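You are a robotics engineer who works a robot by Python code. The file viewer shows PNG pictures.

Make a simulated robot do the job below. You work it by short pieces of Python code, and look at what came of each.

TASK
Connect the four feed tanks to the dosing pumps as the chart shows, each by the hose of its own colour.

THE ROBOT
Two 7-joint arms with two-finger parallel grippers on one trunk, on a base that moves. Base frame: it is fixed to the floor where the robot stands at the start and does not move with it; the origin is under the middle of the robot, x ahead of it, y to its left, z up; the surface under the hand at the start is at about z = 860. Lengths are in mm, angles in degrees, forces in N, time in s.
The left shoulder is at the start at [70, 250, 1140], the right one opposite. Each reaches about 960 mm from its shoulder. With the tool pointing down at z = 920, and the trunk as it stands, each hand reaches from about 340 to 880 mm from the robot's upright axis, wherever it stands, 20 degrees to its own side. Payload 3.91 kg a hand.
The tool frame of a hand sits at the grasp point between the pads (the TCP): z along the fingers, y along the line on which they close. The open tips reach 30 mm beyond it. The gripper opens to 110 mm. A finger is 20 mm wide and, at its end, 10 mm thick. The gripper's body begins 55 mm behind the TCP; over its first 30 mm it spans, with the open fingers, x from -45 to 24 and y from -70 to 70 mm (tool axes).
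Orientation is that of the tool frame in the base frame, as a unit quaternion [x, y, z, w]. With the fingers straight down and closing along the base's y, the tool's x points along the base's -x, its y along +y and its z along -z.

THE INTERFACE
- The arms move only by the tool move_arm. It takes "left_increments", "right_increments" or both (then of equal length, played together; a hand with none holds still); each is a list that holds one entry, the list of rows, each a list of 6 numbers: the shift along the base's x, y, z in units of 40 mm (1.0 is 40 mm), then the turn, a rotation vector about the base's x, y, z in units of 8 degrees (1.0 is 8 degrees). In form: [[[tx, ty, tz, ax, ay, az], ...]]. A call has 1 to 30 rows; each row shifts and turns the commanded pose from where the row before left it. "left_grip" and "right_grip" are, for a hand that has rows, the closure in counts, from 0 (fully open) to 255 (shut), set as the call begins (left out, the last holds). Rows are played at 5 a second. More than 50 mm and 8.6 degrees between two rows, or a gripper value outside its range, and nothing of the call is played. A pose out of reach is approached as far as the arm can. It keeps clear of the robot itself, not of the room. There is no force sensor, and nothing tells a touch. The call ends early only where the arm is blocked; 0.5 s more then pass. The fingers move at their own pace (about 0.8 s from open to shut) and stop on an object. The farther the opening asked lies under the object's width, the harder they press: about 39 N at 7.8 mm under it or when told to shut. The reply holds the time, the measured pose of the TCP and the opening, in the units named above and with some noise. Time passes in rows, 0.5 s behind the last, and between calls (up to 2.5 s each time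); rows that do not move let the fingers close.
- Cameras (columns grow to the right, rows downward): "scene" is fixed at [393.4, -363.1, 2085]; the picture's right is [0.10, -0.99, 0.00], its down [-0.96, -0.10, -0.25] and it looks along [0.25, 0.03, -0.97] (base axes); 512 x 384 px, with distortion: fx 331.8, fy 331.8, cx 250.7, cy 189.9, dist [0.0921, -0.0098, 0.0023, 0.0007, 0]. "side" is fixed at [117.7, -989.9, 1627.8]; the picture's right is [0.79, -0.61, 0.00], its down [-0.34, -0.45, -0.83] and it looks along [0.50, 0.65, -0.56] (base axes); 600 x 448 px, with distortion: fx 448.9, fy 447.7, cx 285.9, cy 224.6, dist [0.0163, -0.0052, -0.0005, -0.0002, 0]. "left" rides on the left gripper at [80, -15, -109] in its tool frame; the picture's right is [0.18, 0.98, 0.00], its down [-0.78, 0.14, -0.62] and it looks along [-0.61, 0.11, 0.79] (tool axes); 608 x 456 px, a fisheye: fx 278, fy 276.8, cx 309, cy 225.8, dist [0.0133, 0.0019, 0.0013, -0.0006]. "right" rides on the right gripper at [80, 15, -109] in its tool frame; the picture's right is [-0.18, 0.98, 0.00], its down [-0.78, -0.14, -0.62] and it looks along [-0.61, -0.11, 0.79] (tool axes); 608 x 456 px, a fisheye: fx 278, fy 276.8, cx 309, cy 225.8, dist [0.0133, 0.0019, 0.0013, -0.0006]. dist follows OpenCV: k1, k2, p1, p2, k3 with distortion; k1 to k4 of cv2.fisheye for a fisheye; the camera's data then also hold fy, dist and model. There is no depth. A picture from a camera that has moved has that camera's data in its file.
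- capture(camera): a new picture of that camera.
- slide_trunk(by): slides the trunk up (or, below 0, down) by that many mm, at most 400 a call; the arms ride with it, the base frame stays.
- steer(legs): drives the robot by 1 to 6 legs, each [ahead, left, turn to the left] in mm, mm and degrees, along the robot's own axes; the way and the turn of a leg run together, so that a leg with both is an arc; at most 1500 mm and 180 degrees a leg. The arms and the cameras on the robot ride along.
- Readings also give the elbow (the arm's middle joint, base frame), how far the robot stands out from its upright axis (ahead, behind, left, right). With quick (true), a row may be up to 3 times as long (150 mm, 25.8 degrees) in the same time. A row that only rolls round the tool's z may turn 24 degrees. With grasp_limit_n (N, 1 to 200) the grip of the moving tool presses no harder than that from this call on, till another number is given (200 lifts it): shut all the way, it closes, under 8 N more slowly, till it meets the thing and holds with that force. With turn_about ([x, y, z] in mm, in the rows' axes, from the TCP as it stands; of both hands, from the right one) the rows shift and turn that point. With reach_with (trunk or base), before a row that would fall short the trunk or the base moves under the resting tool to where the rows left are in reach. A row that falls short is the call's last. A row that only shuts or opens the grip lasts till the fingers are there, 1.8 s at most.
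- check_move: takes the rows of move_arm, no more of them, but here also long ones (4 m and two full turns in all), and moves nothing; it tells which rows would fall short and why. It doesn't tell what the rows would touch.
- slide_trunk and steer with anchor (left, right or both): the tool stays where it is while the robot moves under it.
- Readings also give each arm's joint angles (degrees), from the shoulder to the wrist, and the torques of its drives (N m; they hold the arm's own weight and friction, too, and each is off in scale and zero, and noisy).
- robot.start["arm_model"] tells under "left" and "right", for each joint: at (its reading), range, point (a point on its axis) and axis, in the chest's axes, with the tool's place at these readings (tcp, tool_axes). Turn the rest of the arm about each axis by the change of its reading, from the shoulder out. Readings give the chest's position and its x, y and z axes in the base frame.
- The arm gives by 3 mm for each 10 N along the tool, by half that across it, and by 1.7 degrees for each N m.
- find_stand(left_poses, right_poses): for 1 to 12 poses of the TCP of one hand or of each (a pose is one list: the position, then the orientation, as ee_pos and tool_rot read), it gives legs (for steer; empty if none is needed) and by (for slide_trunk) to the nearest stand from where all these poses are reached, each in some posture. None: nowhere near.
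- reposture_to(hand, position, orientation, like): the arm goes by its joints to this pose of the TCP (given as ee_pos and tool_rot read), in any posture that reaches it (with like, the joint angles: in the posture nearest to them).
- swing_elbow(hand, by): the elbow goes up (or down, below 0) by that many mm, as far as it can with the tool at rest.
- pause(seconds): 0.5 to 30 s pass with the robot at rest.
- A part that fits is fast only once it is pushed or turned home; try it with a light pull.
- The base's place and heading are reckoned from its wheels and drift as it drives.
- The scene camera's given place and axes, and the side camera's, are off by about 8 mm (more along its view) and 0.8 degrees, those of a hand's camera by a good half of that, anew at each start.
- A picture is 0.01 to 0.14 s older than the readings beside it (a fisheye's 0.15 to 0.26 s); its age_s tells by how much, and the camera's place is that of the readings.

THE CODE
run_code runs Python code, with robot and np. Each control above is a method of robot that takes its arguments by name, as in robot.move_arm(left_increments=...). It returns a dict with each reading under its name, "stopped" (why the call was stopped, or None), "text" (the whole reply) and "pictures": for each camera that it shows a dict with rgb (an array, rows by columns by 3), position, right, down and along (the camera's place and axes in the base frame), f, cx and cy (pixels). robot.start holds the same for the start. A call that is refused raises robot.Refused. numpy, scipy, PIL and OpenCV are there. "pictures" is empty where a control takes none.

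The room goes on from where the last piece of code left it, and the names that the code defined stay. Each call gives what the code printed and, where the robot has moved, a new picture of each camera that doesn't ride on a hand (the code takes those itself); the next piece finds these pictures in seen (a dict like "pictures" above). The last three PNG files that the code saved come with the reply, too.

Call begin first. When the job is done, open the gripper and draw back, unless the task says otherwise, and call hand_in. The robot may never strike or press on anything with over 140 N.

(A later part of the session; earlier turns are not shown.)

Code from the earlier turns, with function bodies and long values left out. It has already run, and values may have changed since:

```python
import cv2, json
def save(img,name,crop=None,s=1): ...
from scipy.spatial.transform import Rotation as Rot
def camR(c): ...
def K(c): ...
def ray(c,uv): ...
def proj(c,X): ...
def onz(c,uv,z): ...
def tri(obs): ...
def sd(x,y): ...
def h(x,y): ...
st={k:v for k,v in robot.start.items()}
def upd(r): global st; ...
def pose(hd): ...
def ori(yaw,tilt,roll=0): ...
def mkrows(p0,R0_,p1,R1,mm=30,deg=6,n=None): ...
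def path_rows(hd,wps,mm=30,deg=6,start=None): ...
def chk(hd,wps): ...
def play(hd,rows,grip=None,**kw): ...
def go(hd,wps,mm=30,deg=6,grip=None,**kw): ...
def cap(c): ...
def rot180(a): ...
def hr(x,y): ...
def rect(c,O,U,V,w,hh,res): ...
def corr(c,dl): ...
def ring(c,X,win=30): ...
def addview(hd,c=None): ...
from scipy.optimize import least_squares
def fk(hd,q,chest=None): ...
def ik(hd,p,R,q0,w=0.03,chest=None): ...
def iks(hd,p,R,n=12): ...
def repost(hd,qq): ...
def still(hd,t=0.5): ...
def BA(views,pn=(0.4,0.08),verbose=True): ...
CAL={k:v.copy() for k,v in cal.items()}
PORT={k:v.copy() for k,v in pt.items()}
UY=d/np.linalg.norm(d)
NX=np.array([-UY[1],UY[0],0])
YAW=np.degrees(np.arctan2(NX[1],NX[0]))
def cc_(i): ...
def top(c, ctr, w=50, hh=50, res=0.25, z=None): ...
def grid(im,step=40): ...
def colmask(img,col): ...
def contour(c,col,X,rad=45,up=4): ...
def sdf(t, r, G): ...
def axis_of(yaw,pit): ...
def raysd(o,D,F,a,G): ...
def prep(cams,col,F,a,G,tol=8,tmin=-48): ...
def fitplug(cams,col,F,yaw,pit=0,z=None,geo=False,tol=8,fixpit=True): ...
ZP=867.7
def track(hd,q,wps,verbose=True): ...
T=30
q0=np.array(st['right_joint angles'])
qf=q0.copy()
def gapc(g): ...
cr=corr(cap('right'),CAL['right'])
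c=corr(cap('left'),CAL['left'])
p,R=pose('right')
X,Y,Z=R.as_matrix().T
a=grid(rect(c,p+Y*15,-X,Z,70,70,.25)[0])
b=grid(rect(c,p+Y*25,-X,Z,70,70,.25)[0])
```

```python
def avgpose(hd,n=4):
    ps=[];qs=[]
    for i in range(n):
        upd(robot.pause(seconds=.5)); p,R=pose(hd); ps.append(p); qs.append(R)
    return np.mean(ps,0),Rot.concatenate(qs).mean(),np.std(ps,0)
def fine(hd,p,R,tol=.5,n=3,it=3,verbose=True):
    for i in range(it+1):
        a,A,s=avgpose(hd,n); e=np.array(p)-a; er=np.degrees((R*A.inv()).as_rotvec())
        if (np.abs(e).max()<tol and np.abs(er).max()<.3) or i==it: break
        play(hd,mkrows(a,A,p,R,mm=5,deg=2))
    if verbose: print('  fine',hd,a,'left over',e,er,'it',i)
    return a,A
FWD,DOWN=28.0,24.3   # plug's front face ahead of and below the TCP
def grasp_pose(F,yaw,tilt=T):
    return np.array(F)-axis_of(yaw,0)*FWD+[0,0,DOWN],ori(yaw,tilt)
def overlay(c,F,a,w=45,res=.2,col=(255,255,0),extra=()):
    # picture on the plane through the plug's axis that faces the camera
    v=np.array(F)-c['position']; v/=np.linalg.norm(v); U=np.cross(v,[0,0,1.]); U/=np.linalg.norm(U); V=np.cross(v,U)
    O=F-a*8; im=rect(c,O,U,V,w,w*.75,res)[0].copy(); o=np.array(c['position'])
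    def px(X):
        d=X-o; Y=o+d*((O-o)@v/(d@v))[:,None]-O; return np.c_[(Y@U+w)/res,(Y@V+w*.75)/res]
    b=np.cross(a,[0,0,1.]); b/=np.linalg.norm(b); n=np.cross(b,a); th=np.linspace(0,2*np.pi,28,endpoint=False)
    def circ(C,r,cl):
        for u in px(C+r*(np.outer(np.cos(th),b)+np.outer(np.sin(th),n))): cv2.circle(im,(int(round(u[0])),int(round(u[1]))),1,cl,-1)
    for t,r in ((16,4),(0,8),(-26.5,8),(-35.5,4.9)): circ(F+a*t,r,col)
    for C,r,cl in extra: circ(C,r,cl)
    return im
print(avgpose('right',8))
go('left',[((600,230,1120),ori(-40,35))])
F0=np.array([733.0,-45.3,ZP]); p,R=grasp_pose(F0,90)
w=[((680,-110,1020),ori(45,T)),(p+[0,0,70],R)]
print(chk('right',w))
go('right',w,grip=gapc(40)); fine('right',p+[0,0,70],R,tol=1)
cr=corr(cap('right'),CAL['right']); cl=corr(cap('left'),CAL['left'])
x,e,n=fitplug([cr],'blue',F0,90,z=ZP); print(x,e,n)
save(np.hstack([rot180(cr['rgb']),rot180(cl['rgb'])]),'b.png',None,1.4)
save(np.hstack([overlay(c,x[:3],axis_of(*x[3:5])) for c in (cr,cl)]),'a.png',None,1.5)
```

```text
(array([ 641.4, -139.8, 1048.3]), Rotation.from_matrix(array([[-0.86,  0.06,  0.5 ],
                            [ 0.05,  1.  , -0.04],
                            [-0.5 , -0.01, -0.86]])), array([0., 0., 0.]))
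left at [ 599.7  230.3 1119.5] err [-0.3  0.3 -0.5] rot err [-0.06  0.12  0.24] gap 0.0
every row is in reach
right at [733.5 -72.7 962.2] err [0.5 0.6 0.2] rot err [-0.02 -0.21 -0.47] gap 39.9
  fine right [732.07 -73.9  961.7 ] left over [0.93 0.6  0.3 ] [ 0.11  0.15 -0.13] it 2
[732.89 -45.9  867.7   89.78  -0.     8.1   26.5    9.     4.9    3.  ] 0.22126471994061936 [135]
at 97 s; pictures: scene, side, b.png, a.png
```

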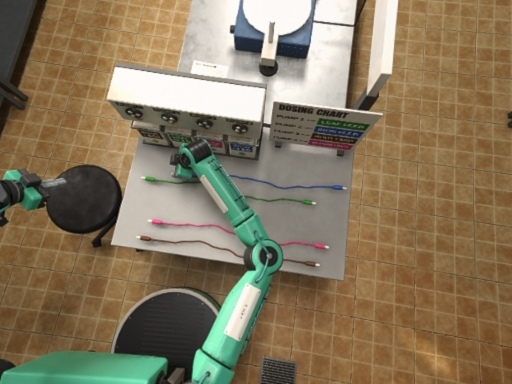

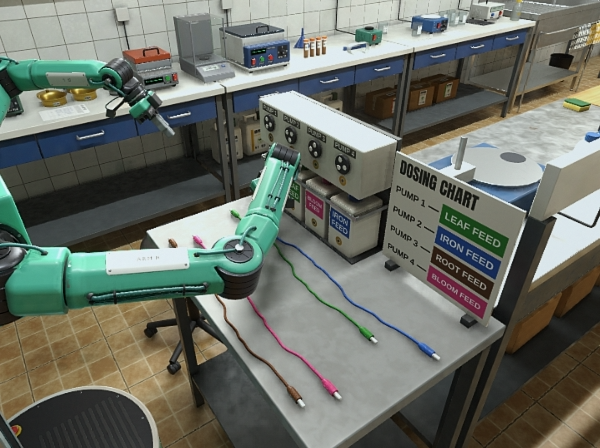

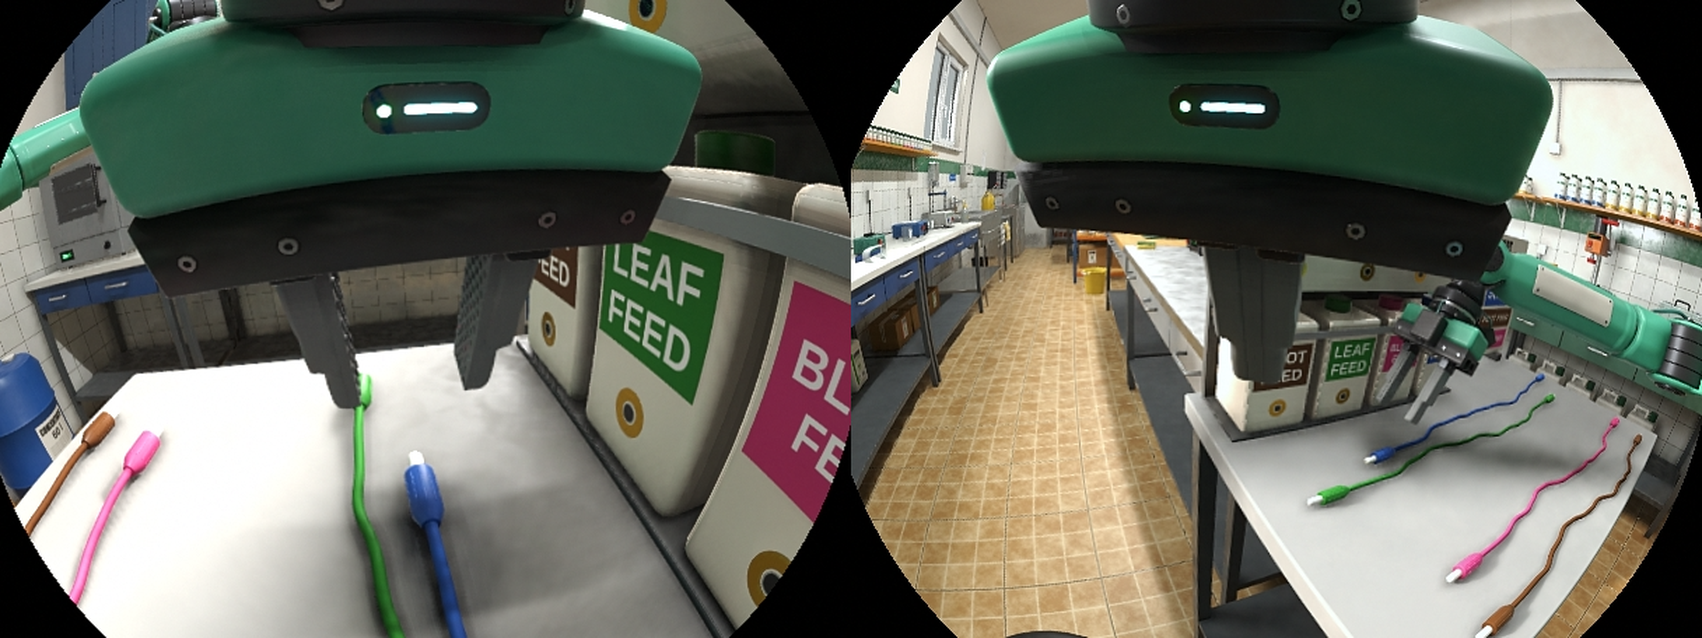

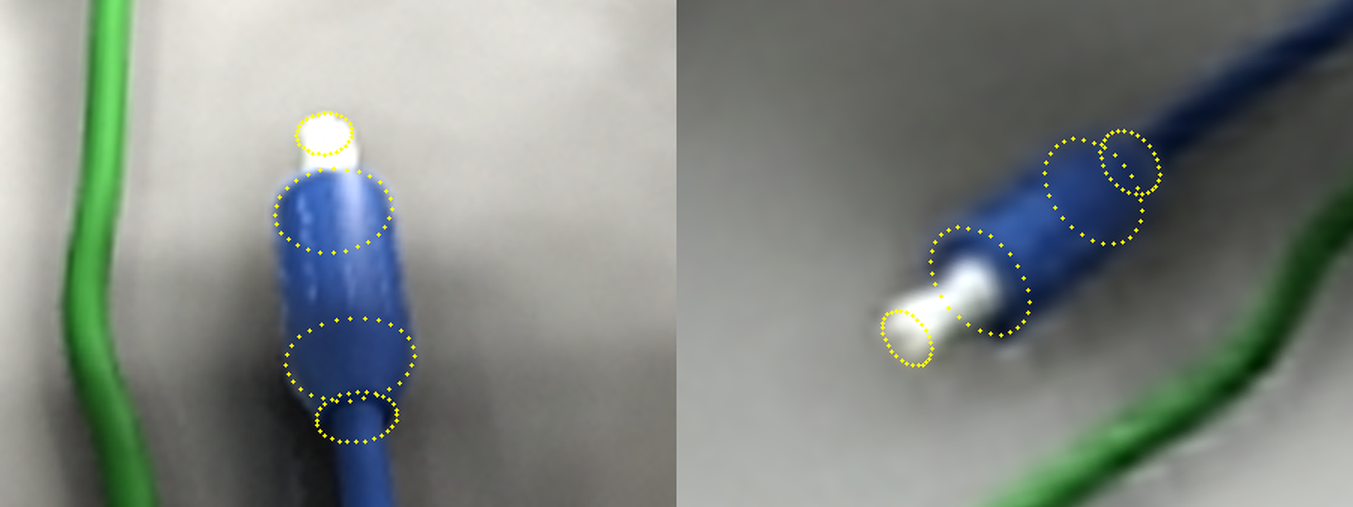

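```python
def fine(hd,p,R,tol=.7,it=2,verbose=True):
    for i in range(it+1):
        upd(robot.pause(seconds=.5)); a,A=pose(hd); e=np.array(p)-a; er=np.degrees((R*A.inv()).as_rotvec())
        if (np.abs(e).max()<tol and np.abs(er).max()<.35) or i==it: break
        k=1 if np.abs(e).max()>2 else .7
        play(hd,mkrows(a,A,a+e*k,Rot.from_rotvec(np.radians(er)*k)*A,mm=5,deg=2))
    if verbose: print('  fine',hd,a,'left over',e,er,'it',i)
    return a,A
def rel(hd,d,mm=10,grip=None,**kw):
    d=np.array(d,float); n=max(1,int(np.ceil(np.linalg.norm(d)/mm)))
    return play(hd,[list(map(float,np.r_[d/n/40,0,0,0]))]*n,grip,**kw)
def grip(hd,g,**kw): 
    play(hd,[[0.]*6],g,**kw); print('gap',st[hd+'_finger_gap'])
def both():
    return corr(cap('right'),CAL['right']),corr(cap('left'),CAL['left'])
F0=x[:3].copy(); p,R=grasp_pose(F0,x[3])
go('right',[(p+[0,0,20],R)],mm=15,grip=gapc(30)); a,A=fine('right',p+[0,0,20],R)
print(st['right_joint torques'])
rel('right',(0,0,p[2]+1-a[2]),mm=5); fine('right',p,R)
print(st['right_joint torques'])
cr,cl=both()
x,e,n=fitplug([cr],'blue',F0,90,z=ZP); print(x,e,n)
save(np.hstack([overlay(c,F0,axis_of(90,0)) for c in (cr,cl)]),'a.png',None,1.5)
```

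```text
right at [732.3 -73.7 913.5] err [-0.48  0.2   1.5 ] rot err [-0.18 -0.09 -0.05] gap 30.1
  fine right [732.8 -73.6 911.9] left over [-0.02 -0.3   0.1 ] [-0.15  0.03  0.29] it 2
[32.18, 0.22, 8.67, 2.85, 0.3, 0.19, 0.22]
  fine right [733.1 -73.7 892.4] left over [-0.32 -0.2  -0.4 ] [-0.18  0.33 -0.22] it 2
[32.39, -0.14, 8.68, 3.16, 0.25, 0.19, 0.25]
[733.59 -46.86 867.7   90.25  -0.     8.1   26.5    9.     4.9    3.  ] 0.325333093144728 [136]
at 104 s; pictures: scene, side, a.png
```

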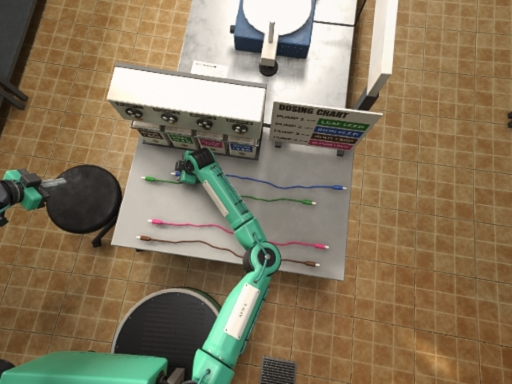

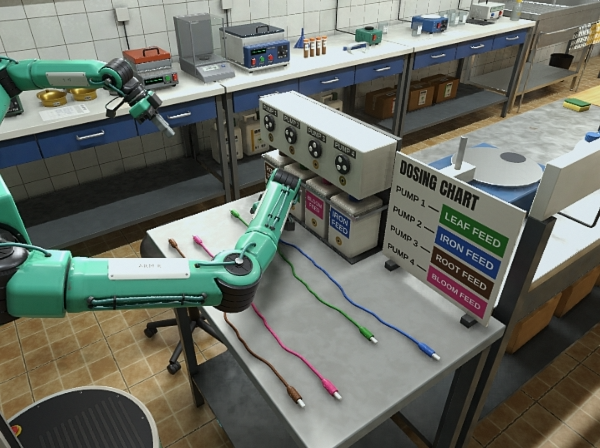

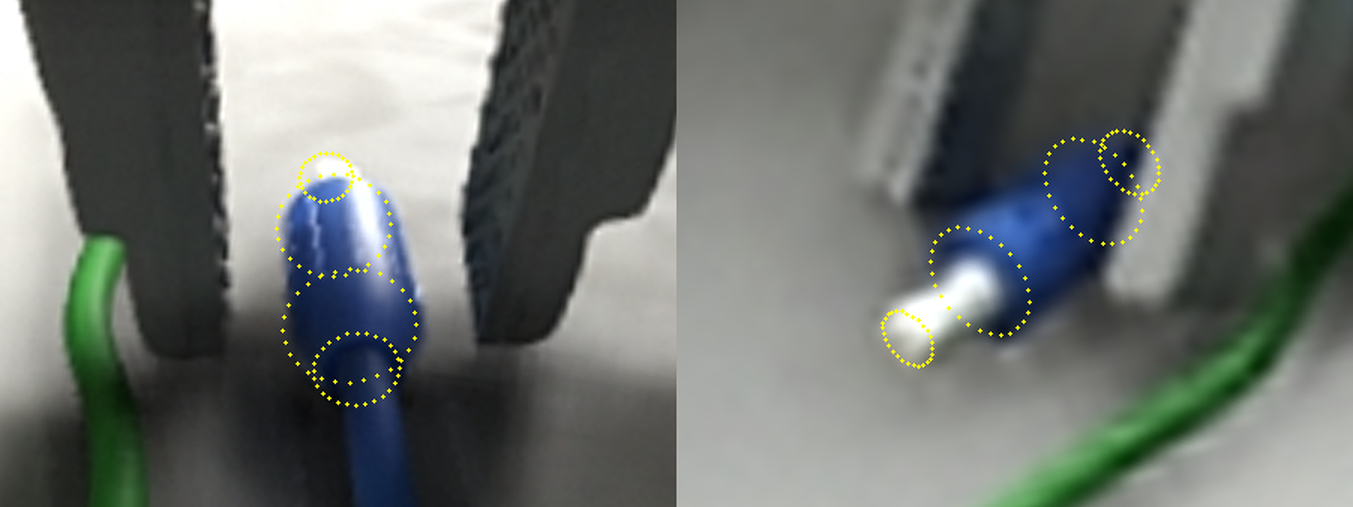

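```python
grip('right',255)
p,R=pose('right')
HF=R.inv().apply(F0-p); HF[1]=0; HA=R.inv().apply(axis_of(90,0)); HA[1]=0; HA/=np.linalg.norm(HA); print(HF,HA)
HF0=ori(0,T).inv().apply([FWD,0,-DOWN]); HA0=ori(0,T).inv().apply([1,0,0]); print(HF0,HA0)
def held(hd='right'):
    p,R=pose(hd); return p+R.apply(HF),R.apply(HA)
cr0,_=both()
rel('right',(0,0,50),mm=10); still('right'); print(st['right_finger_gap'])
cr,cl=both(); F,a=held()
save(np.hstack([overlay(c,F,a) for c in (cr,cl)]),'a.png',None,1.5)
save(np.hstack([rot180(cr['rgb']),rot180(cl['rgb'])]),'b.png',None,1.4)
```

```text
gap 14.2
[-12.16   0.    35.47] [-0.87  0.    0.5 ]
[-12.1    0.    35.04] [-0.87  0.    0.5 ]
14.1
at 107 s; pictures: scene, side, a.png, b.png
```

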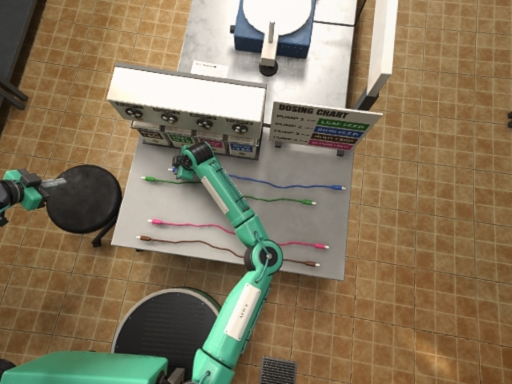

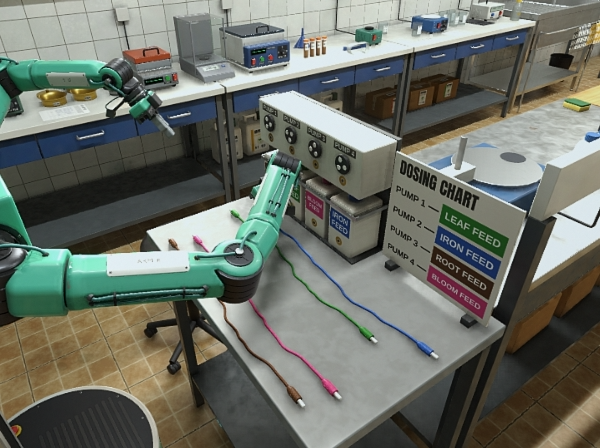

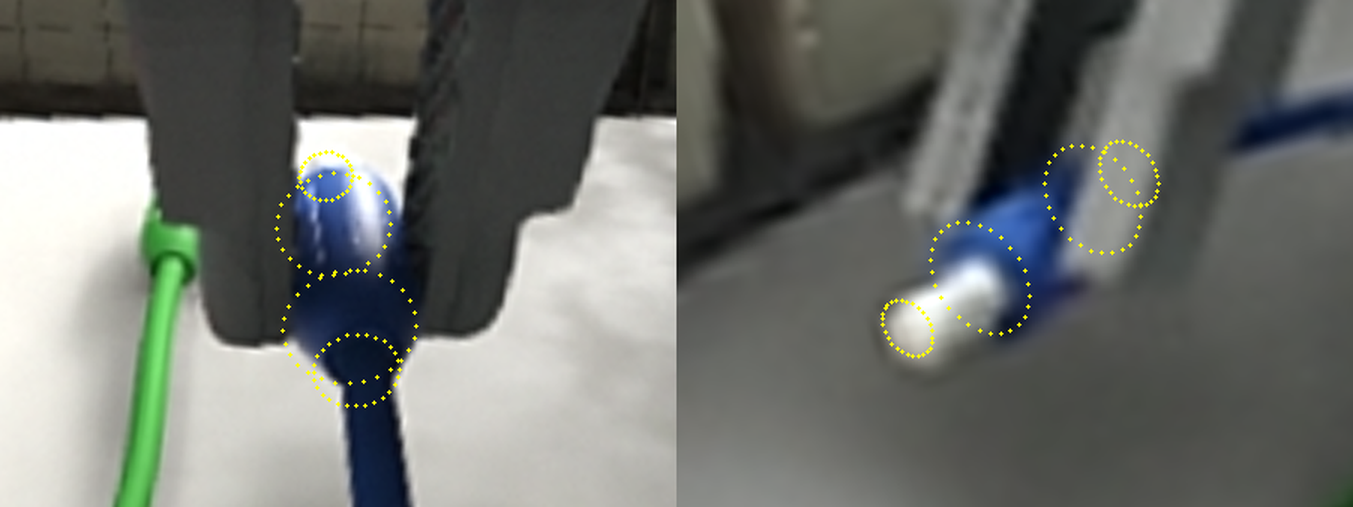

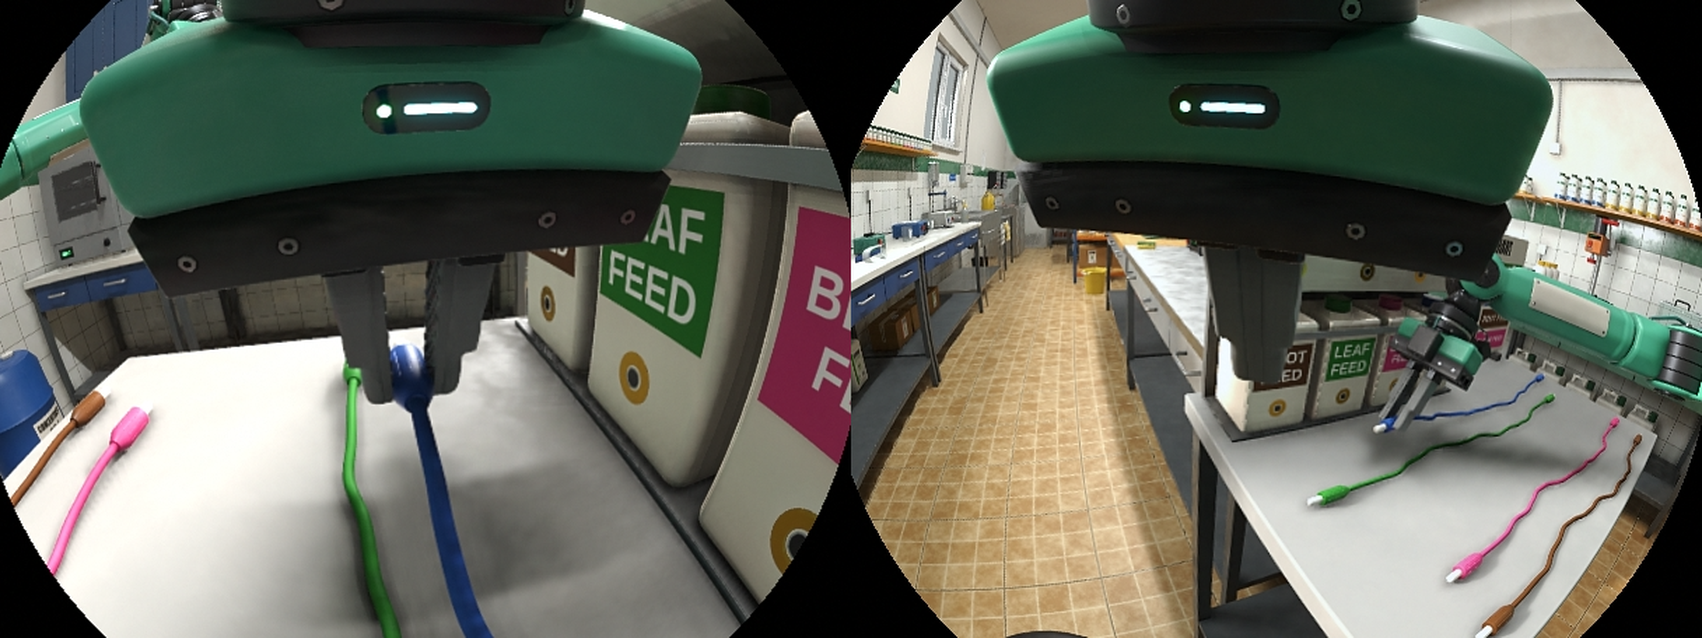

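```python
def show(name='s.png'):
    s=cap('scene'); d=cap('side')
    a=cv2.resize(s['rgb'][90:290,100:380],None,fx=3,fy=3,interpolation=cv2.INTER_CUBIC); b=cv2.resize(d['rgb'][120:420,140:520],None,fx=2,fy=2,interpolation=cv2.INTER_CUBIC)
    save(np.hstack([a,b]),name)
w=[((715,-60,1060),ori(90,T)),((700,-140,1060),ori(50,T))]
print(chk('right',w))
go('right',w,mm=20,deg=5); still('right')
cr,cl=both()
save(np.hstack([rot180(cr['rgb']),rot180(cl['rgb'])]),'b.png',None,1.4); show()
```

```text
every row is in reach
right at [ 697.2 -140.  1061.4] err [-2.8  0.   1.4] rot err [ 0.09  0.13 -0.23] gap 14.1
at 111 s; pictures: scene, side, b.png, s.png
```

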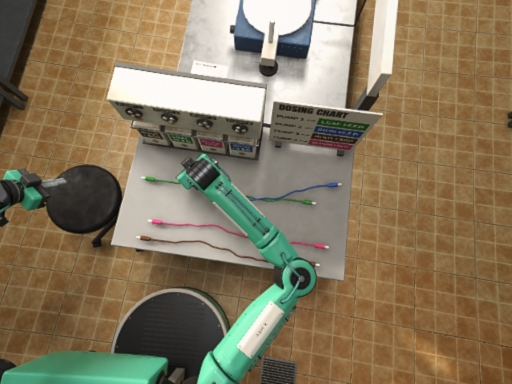

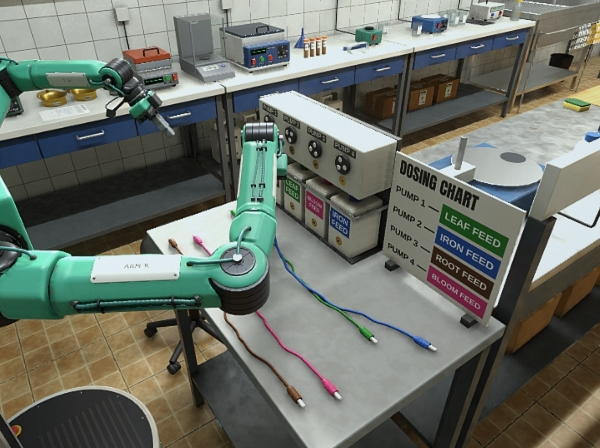

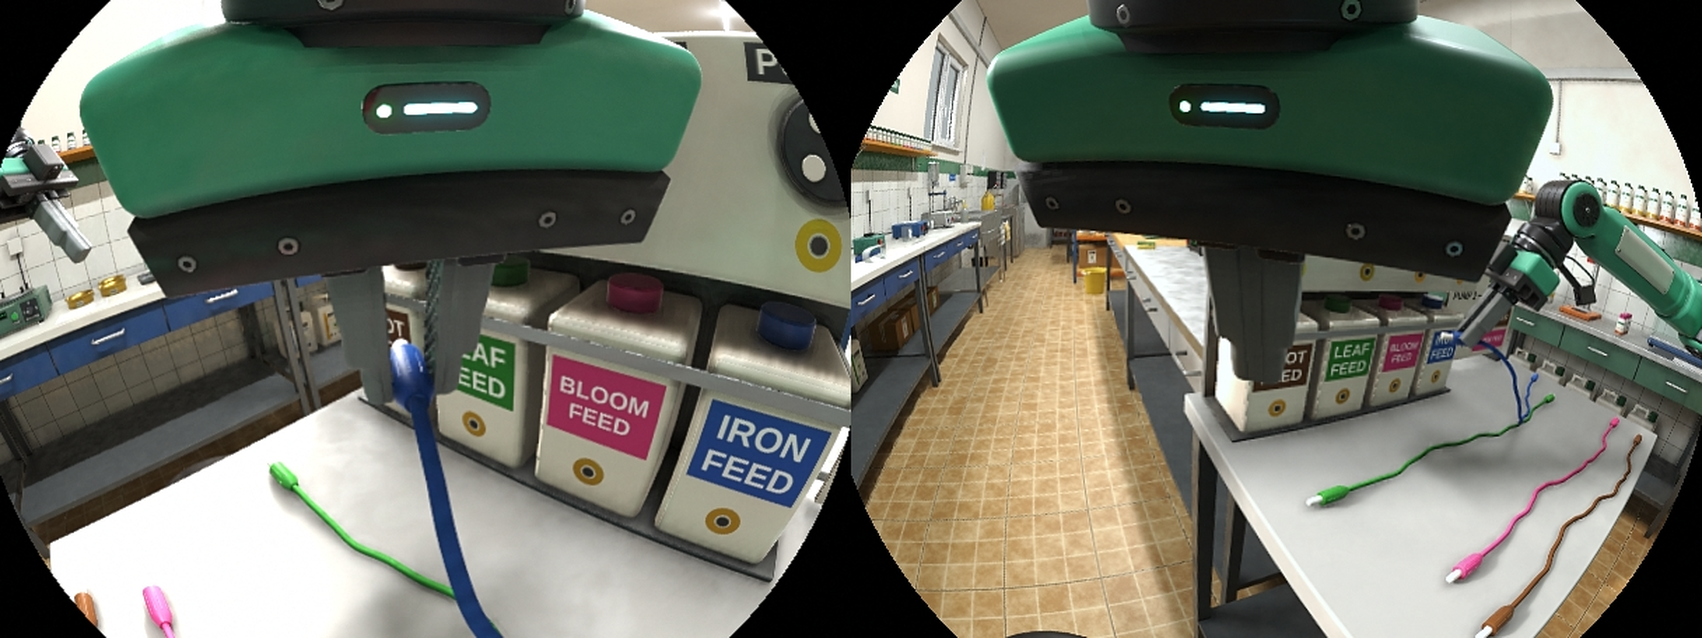

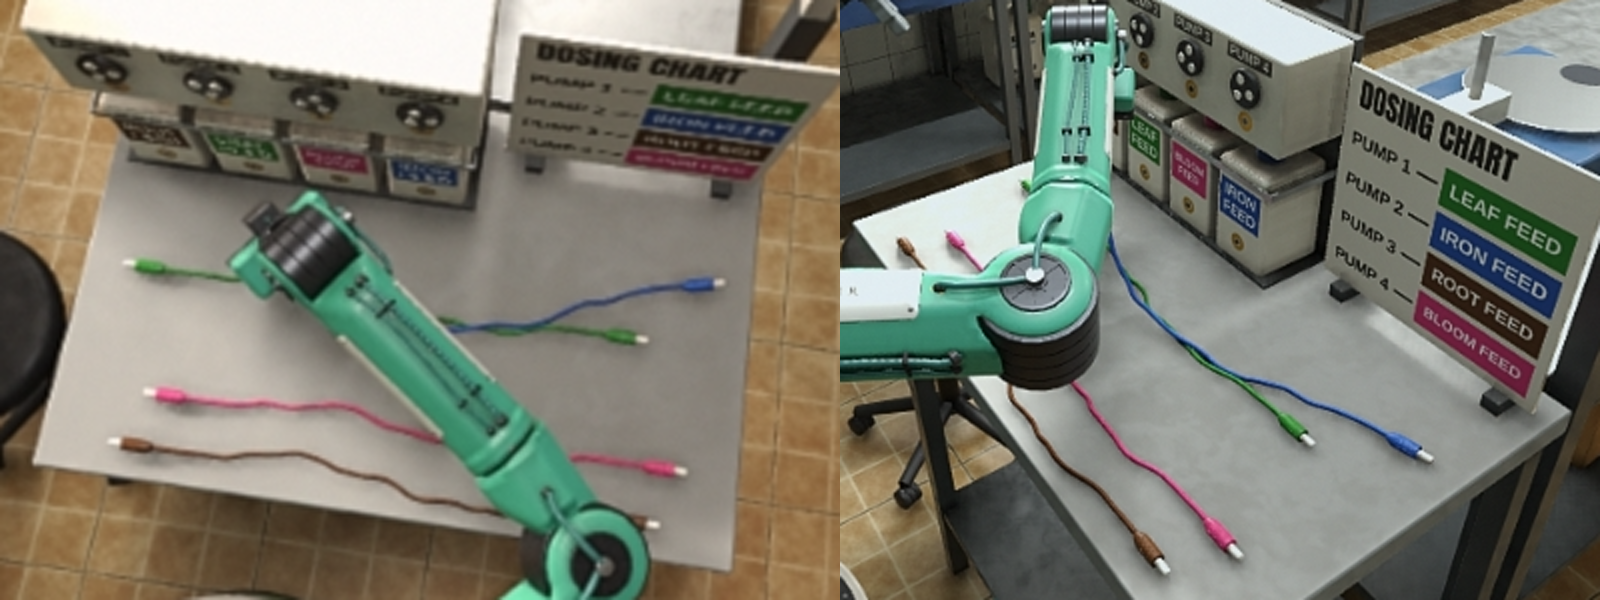

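```python
def ins_pose(port,stand,yaw=None):
    # tool pose that puts the plug's front face 'stand' mm before the port, its axis level and square to the face
    pit=np.degrees(np.arctan2(HA[2],-HA[0])); yw=np.degrees(np.arcsin(HA[1]))
    R=ori((YAW if yaw is None else yaw)-yw,pit)
    return PORT[port]-NX*stand-R.apply(HF),R
p,R=ins_pose('iron',60)
w=[((720,-230,1050),ori(YAW,T)),(p+[-10,10,60],R)]
print(chk('right',w),p)
go('right',w,mm=20,deg=5); still('right')
show()
```

```text
every row is in reach [ 736.34 -285.29  926.2 ]
right at [ 728.8 -274.3  987.1] err [2.46 0.99 0.9 ] rot err [-0.22 -0.19 -0.05] gap 14.1
at 115 s; pictures: scene, side, s.png
```

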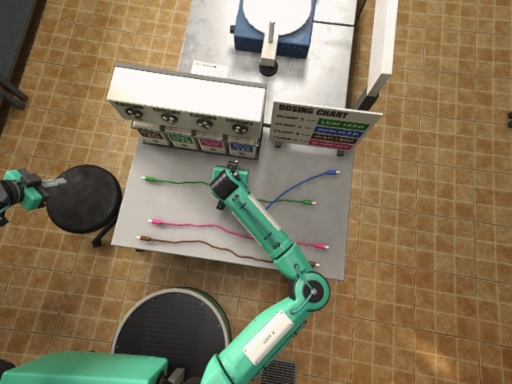

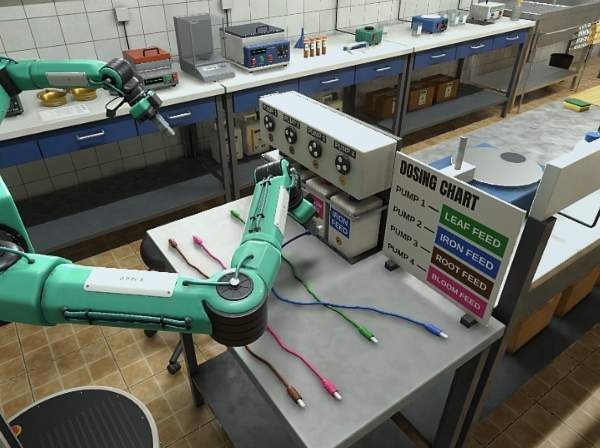

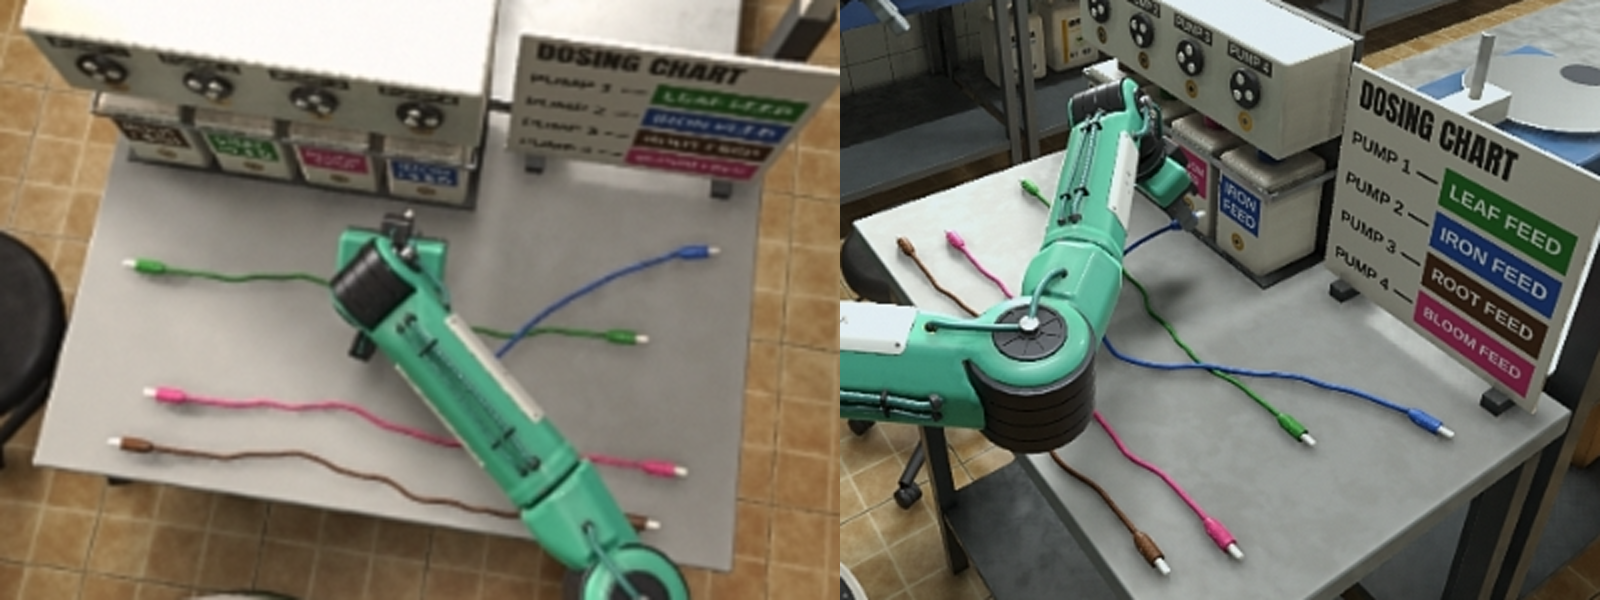

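```python
p,R=ins_pose('iron',36)
go('right',[(p+[-10,0,10],R)],mm=15); fine('right',p,R)
w=[((700,50,1060),ori(-45,35)),((735,-125,1000),ori(-45,35))]
t=chk('left',w); print(t)
if 'every' in t: go('left',w)
still('left'); cr,cl=both(); F,a=held()
def pex(port): return [(PORT[port],13,(255,0,0)),(PORT[port],4.6,(255,0,0))]
save(np.hstack([overlay(c,F,a,extra=pex('iron')) for c in (cr,cl)]),'a.png',None,1.7)
save(np.hstack([rot180(cr['rgb']),rot180(cl['rgb'])]),'b.png',None,1.4); show()
```

```text
right at [ 750.1 -286.2  936.1] err [-0.19  0.58 -0.1 ] rot err [-0.13  0.03  0.09] gap 14.1
  fine right [ 760.5 -285.3  927.1] left over [-0.21 -1.48 -0.9 ] [ 0.13 -0.17 -0.09] it 2
every row is in reach
left at [ 734.9 -125.5 1001.1] err [-0.1 -0.5  1.1] rot err [ 0.32  0.08 -0.07] gap 0.0
at 127 s; pictures: scene, side, a.png, b.png, s.png
```

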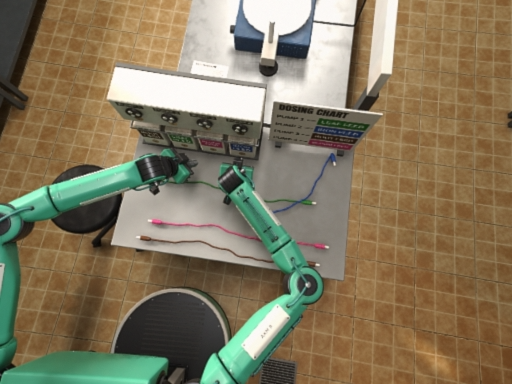

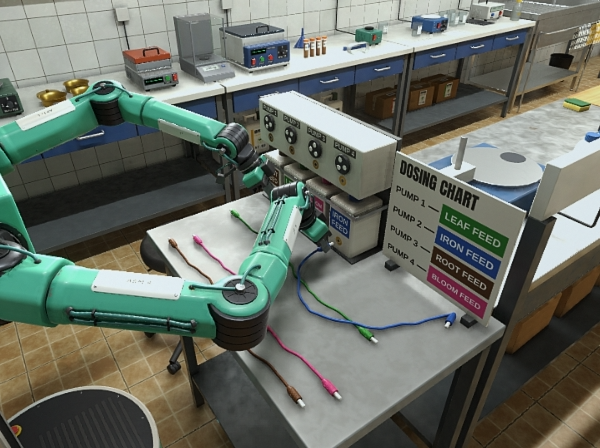

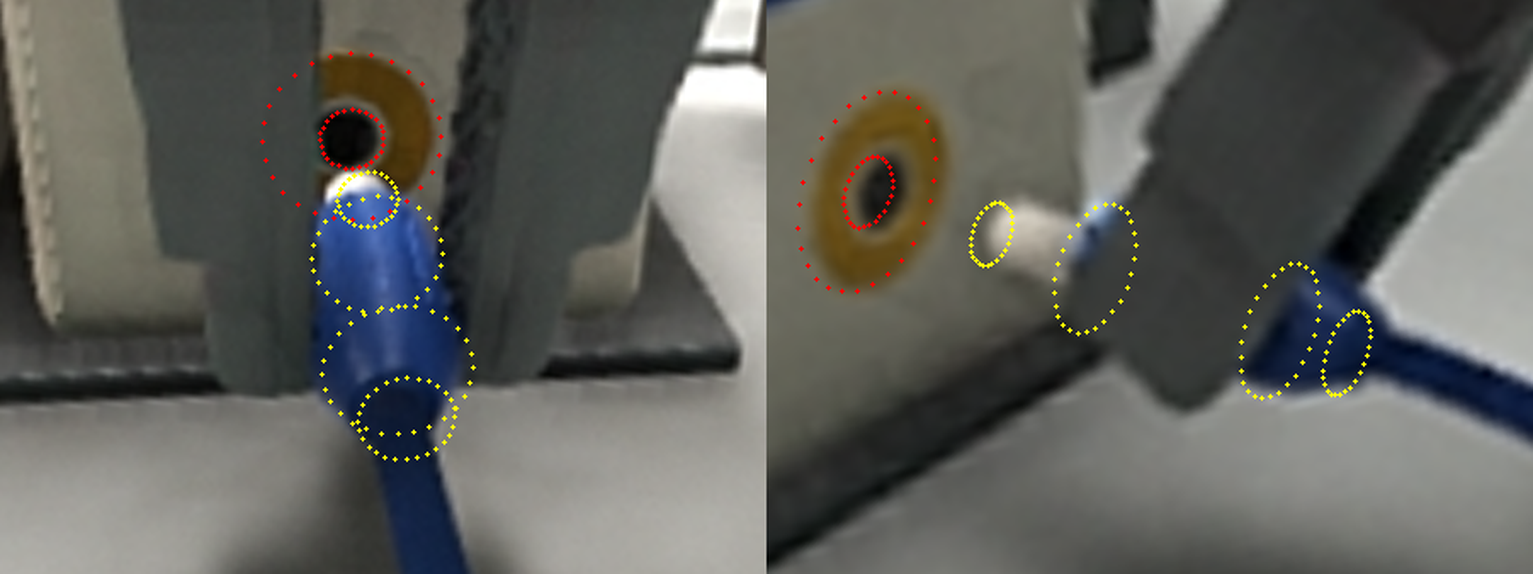

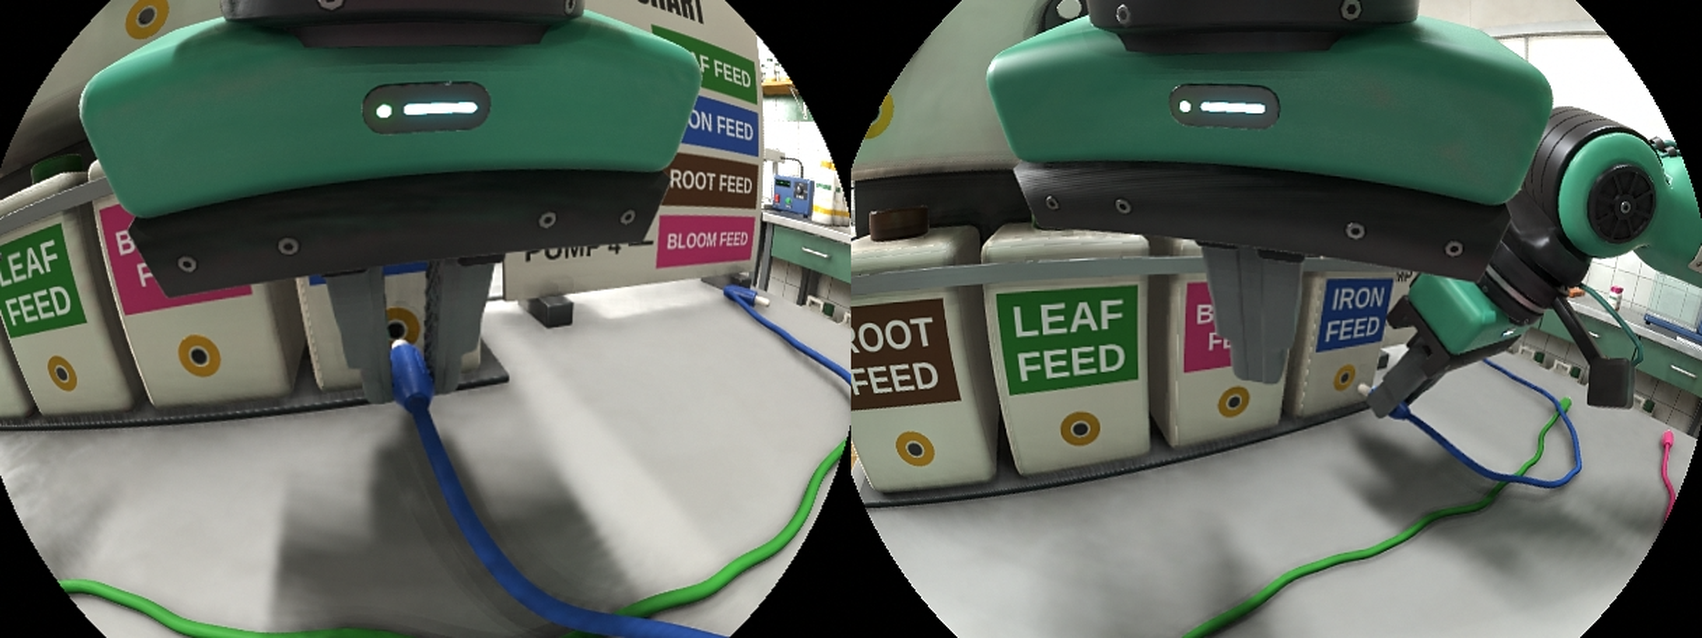

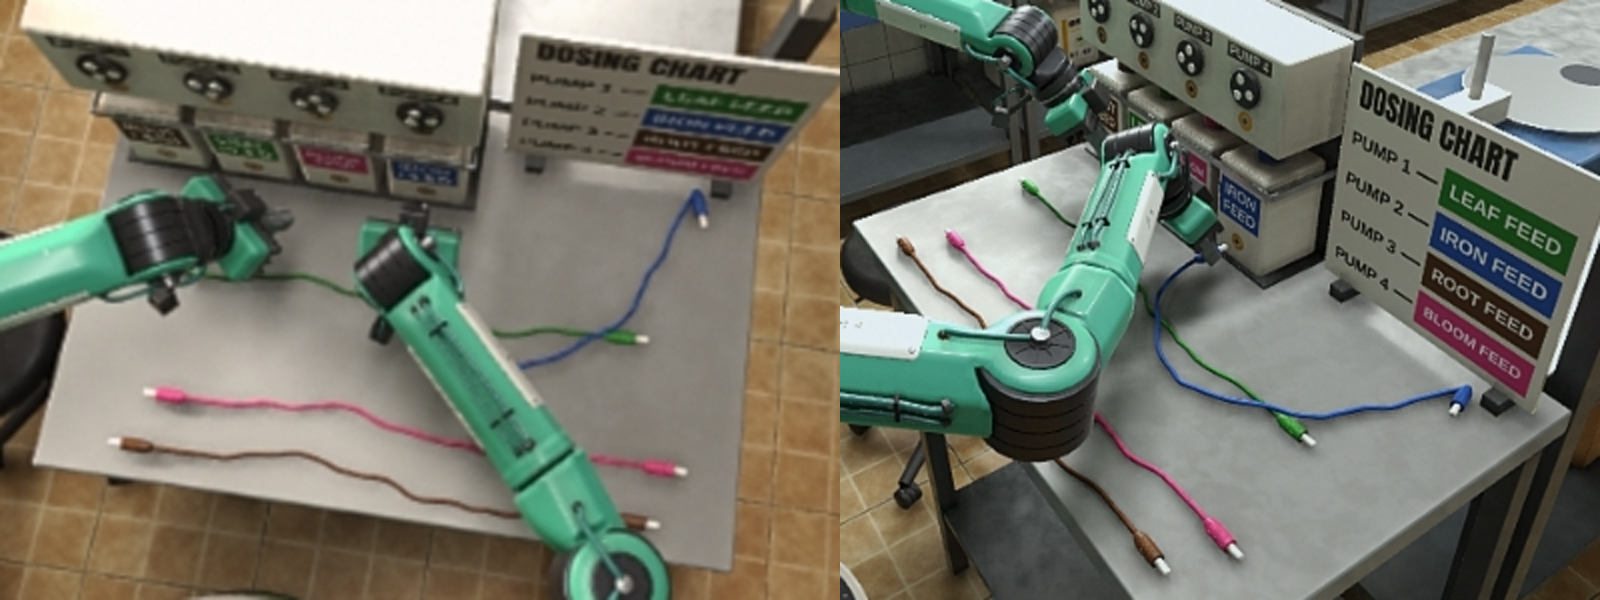

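```python
def mount(hd,c):
    p,R=pose(hd); return R.inv().apply(c['position']-p),R.inv()*Rot.from_matrix(camR(c))
for i in range(4):
    still('right'); c=cap('right'); t,Rm=mount('right',c); print(st['right_ee_pos'],c['position'],t,np.degrees(Rm.as_rotvec()))
def refine(c,verbose=True):
    obs={}
    for k,X in PORT.items():
        q=proj(c,X)
        if not(10<q[0]<598 and 10<q[1]<446): continue
        d=ring(c,X,20)
        if d is not None and np.linalg.norm(d[1]-X)<5: obs[k]=d[0]
    if not obs: print('no rings'); return c
    def f(d):
        c2=corr(c,d); return np.r_[((np.atleast_2d(proj(c2,[PORT[k] for k in obs]))-np.array(list(obs.values())))/.15).ravel(),d/np.array([.7,.7,.7,.15,.15,.15])]
    s=least_squares(f,np.zeros(6))
    if verbose: print('refine',list(obs),s.x,'res',np.abs(s.fun[:-6]).max()*.15)
    return corr(c,s.x)
cr,cl=both(); cr2,cl2=refine(cr),refine(cl)
F,a=held(); print('plug vs port (ahead,right,up)',(F-PORT['iron'])@NX,(F-PORT['iron'])@UY,(F-PORT['iron'])[2])
save(np.hstack([overlay(c,F,a,w=32,res=.1,extra=pex('iron')) for c in (cr2,cl2)]),'a.png',None,1.2)
```

```text
[760.9, -287.6, 925.7] [ 638.4 -264.   979.7] [  80.06   15.95 -108.69] [-27.6  -32.93  96.1 ]
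[760.9, -287.6, 925.7] [ 638.4 -264.   979.7] [  80.06   15.95 -108.69] [-27.6  -32.93  96.1 ]
[760.9, -287.6, 925.7] [ 638.4 -264.   979.7] [  80.06   15.95 -108.69] [-27.6  -32.93  96.1 ]
[760.9, -287.6, 925.7] [ 638.4 -264.   979.7] [  80.06   15.95 -108.69] [-27.59 -32.93  96.1 ]
refine ['leaf', 'bloom', 'p3'] [-1.48 -0.23 -1.35  0.03 -0.08  0.06] res 0.16165301004298271
refine ['root', 'leaf', 'bloom', 'iron'] [ 1.07 -0.13  0.47 -0.05  0.1  -0.02] res 0.08473759498201616
plug vs port (ahead,right,up) -35.35408293784926 0.7736766146138481 -0.5147171205956056
at 129 s; pictures: scene, side, a.png
```

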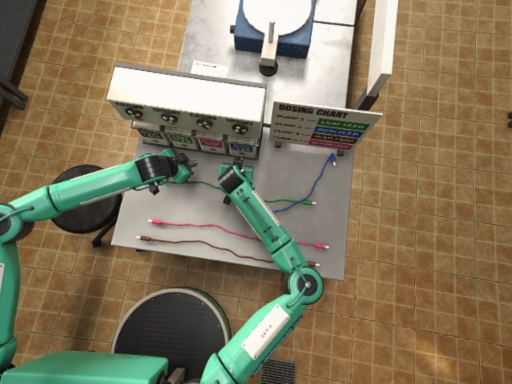

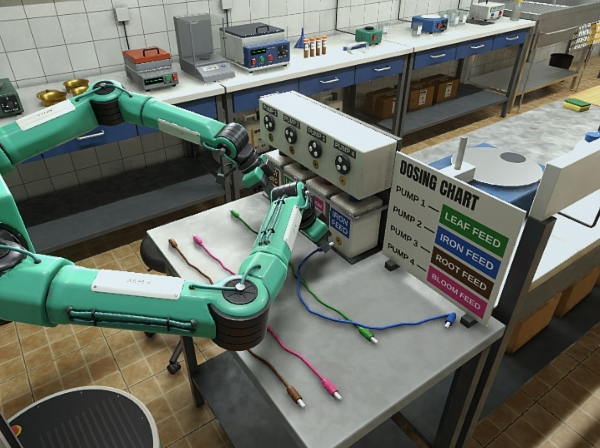

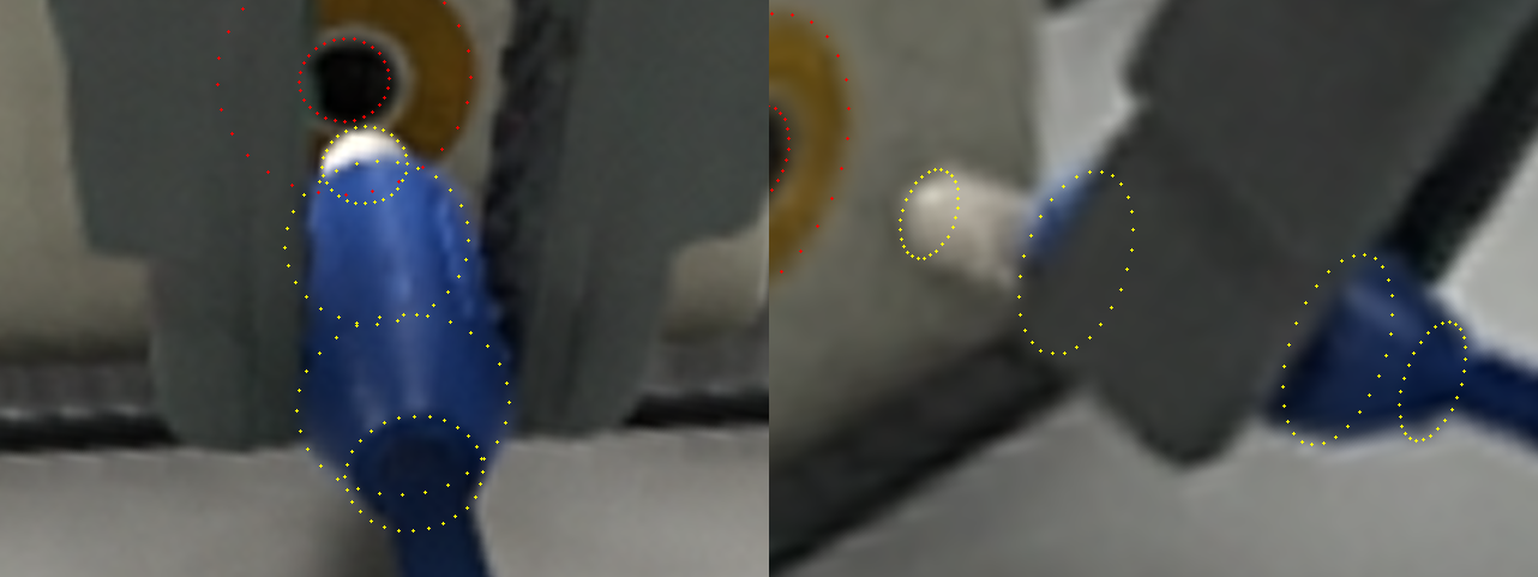

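```python
def look(port,w=24,res=.08,name='a.png',useleft=True):
    still('right'); cr,cl=both(); cr2=refine(cr); cl2=refine(cl) if useleft else cl
    F,a=held(); d=F-PORT[port]; print('plug vs port (ahead,right,up) %.1f %.1f %.1f'%(d@NX,d@UY,d[2]),'gap',st['right_finger_gap'],'torq',st['right_joint torques'])
    ims=[overlay(c,F+a*10,a,w=w,res=res,col=(0,0,0),extra=[]) for c in ()]
    save(np.hstack([overlay2(c,F,a,PORT[port]-NX*10,w,res,pex(port)) for c in (cr2,cl2)]),name,None,1.3)
    return cr2,cl2
def overlay2(c,F,a,O,w,res,extra):
    v=np.array(O)-c['position']; v/=np.linalg.norm(v); U=np.cross(v,[0,0,1.]); U/=np.linalg.norm(U); V=np.cross(v,U)
    im=rect(c,O,U,V,w,w,res)[0].copy(); o=np.array(c['position'])
    def px(X):
        d=X-o; Y=o+d*((O-o)@v/(d@v))[:,None]-O; return np.c_[(Y@U+w)/res,(Y@V+w)/res]
    th=np.linspace(0,2*np.pi,24,endpoint=False)
    def circ(C,r,cl,a):
        b=np.cross(a,[0,0,1.]); b/=np.linalg.norm(b); n=np.cross(b,a)
        for u in px(C+r*(np.outer(np.cos(th),b)+np.outer(np.sin(th),n))): cv2.circle(im,(int(round(u[0])),int(round(u[1]))),1,cl,-1)
    for t,r in ((16,4),(0,8),(-26.5,8),(-35.5,4.9)): circ(F+a*t,r,(0,255,255),a)
    for C,r,cl in extra: circ(C,r,cl,NX)
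    return im
rel('right',NX*16+[0,0,.5],mm=4)
cr,cl=look('iron')
```

```text
refine ['leaf', 'bloom'] [ 0.42 -0.45  0.1   0.06 -0.02  0.  ] res 0.04472083515815939
refine ['root', 'leaf', 'bloom'] [ 1.06 -0.14  0.51 -0.05  0.11 -0.02] res 0.08329527828175287
plug vs port (ahead,right,up) -21.6 0.1 0.6 gap 14.1 torq [29.88, 0.96, 9.7, 1.33, -0.36, 0.24, 0.26]
at 132 s; pictures: scene, side, a.png
```

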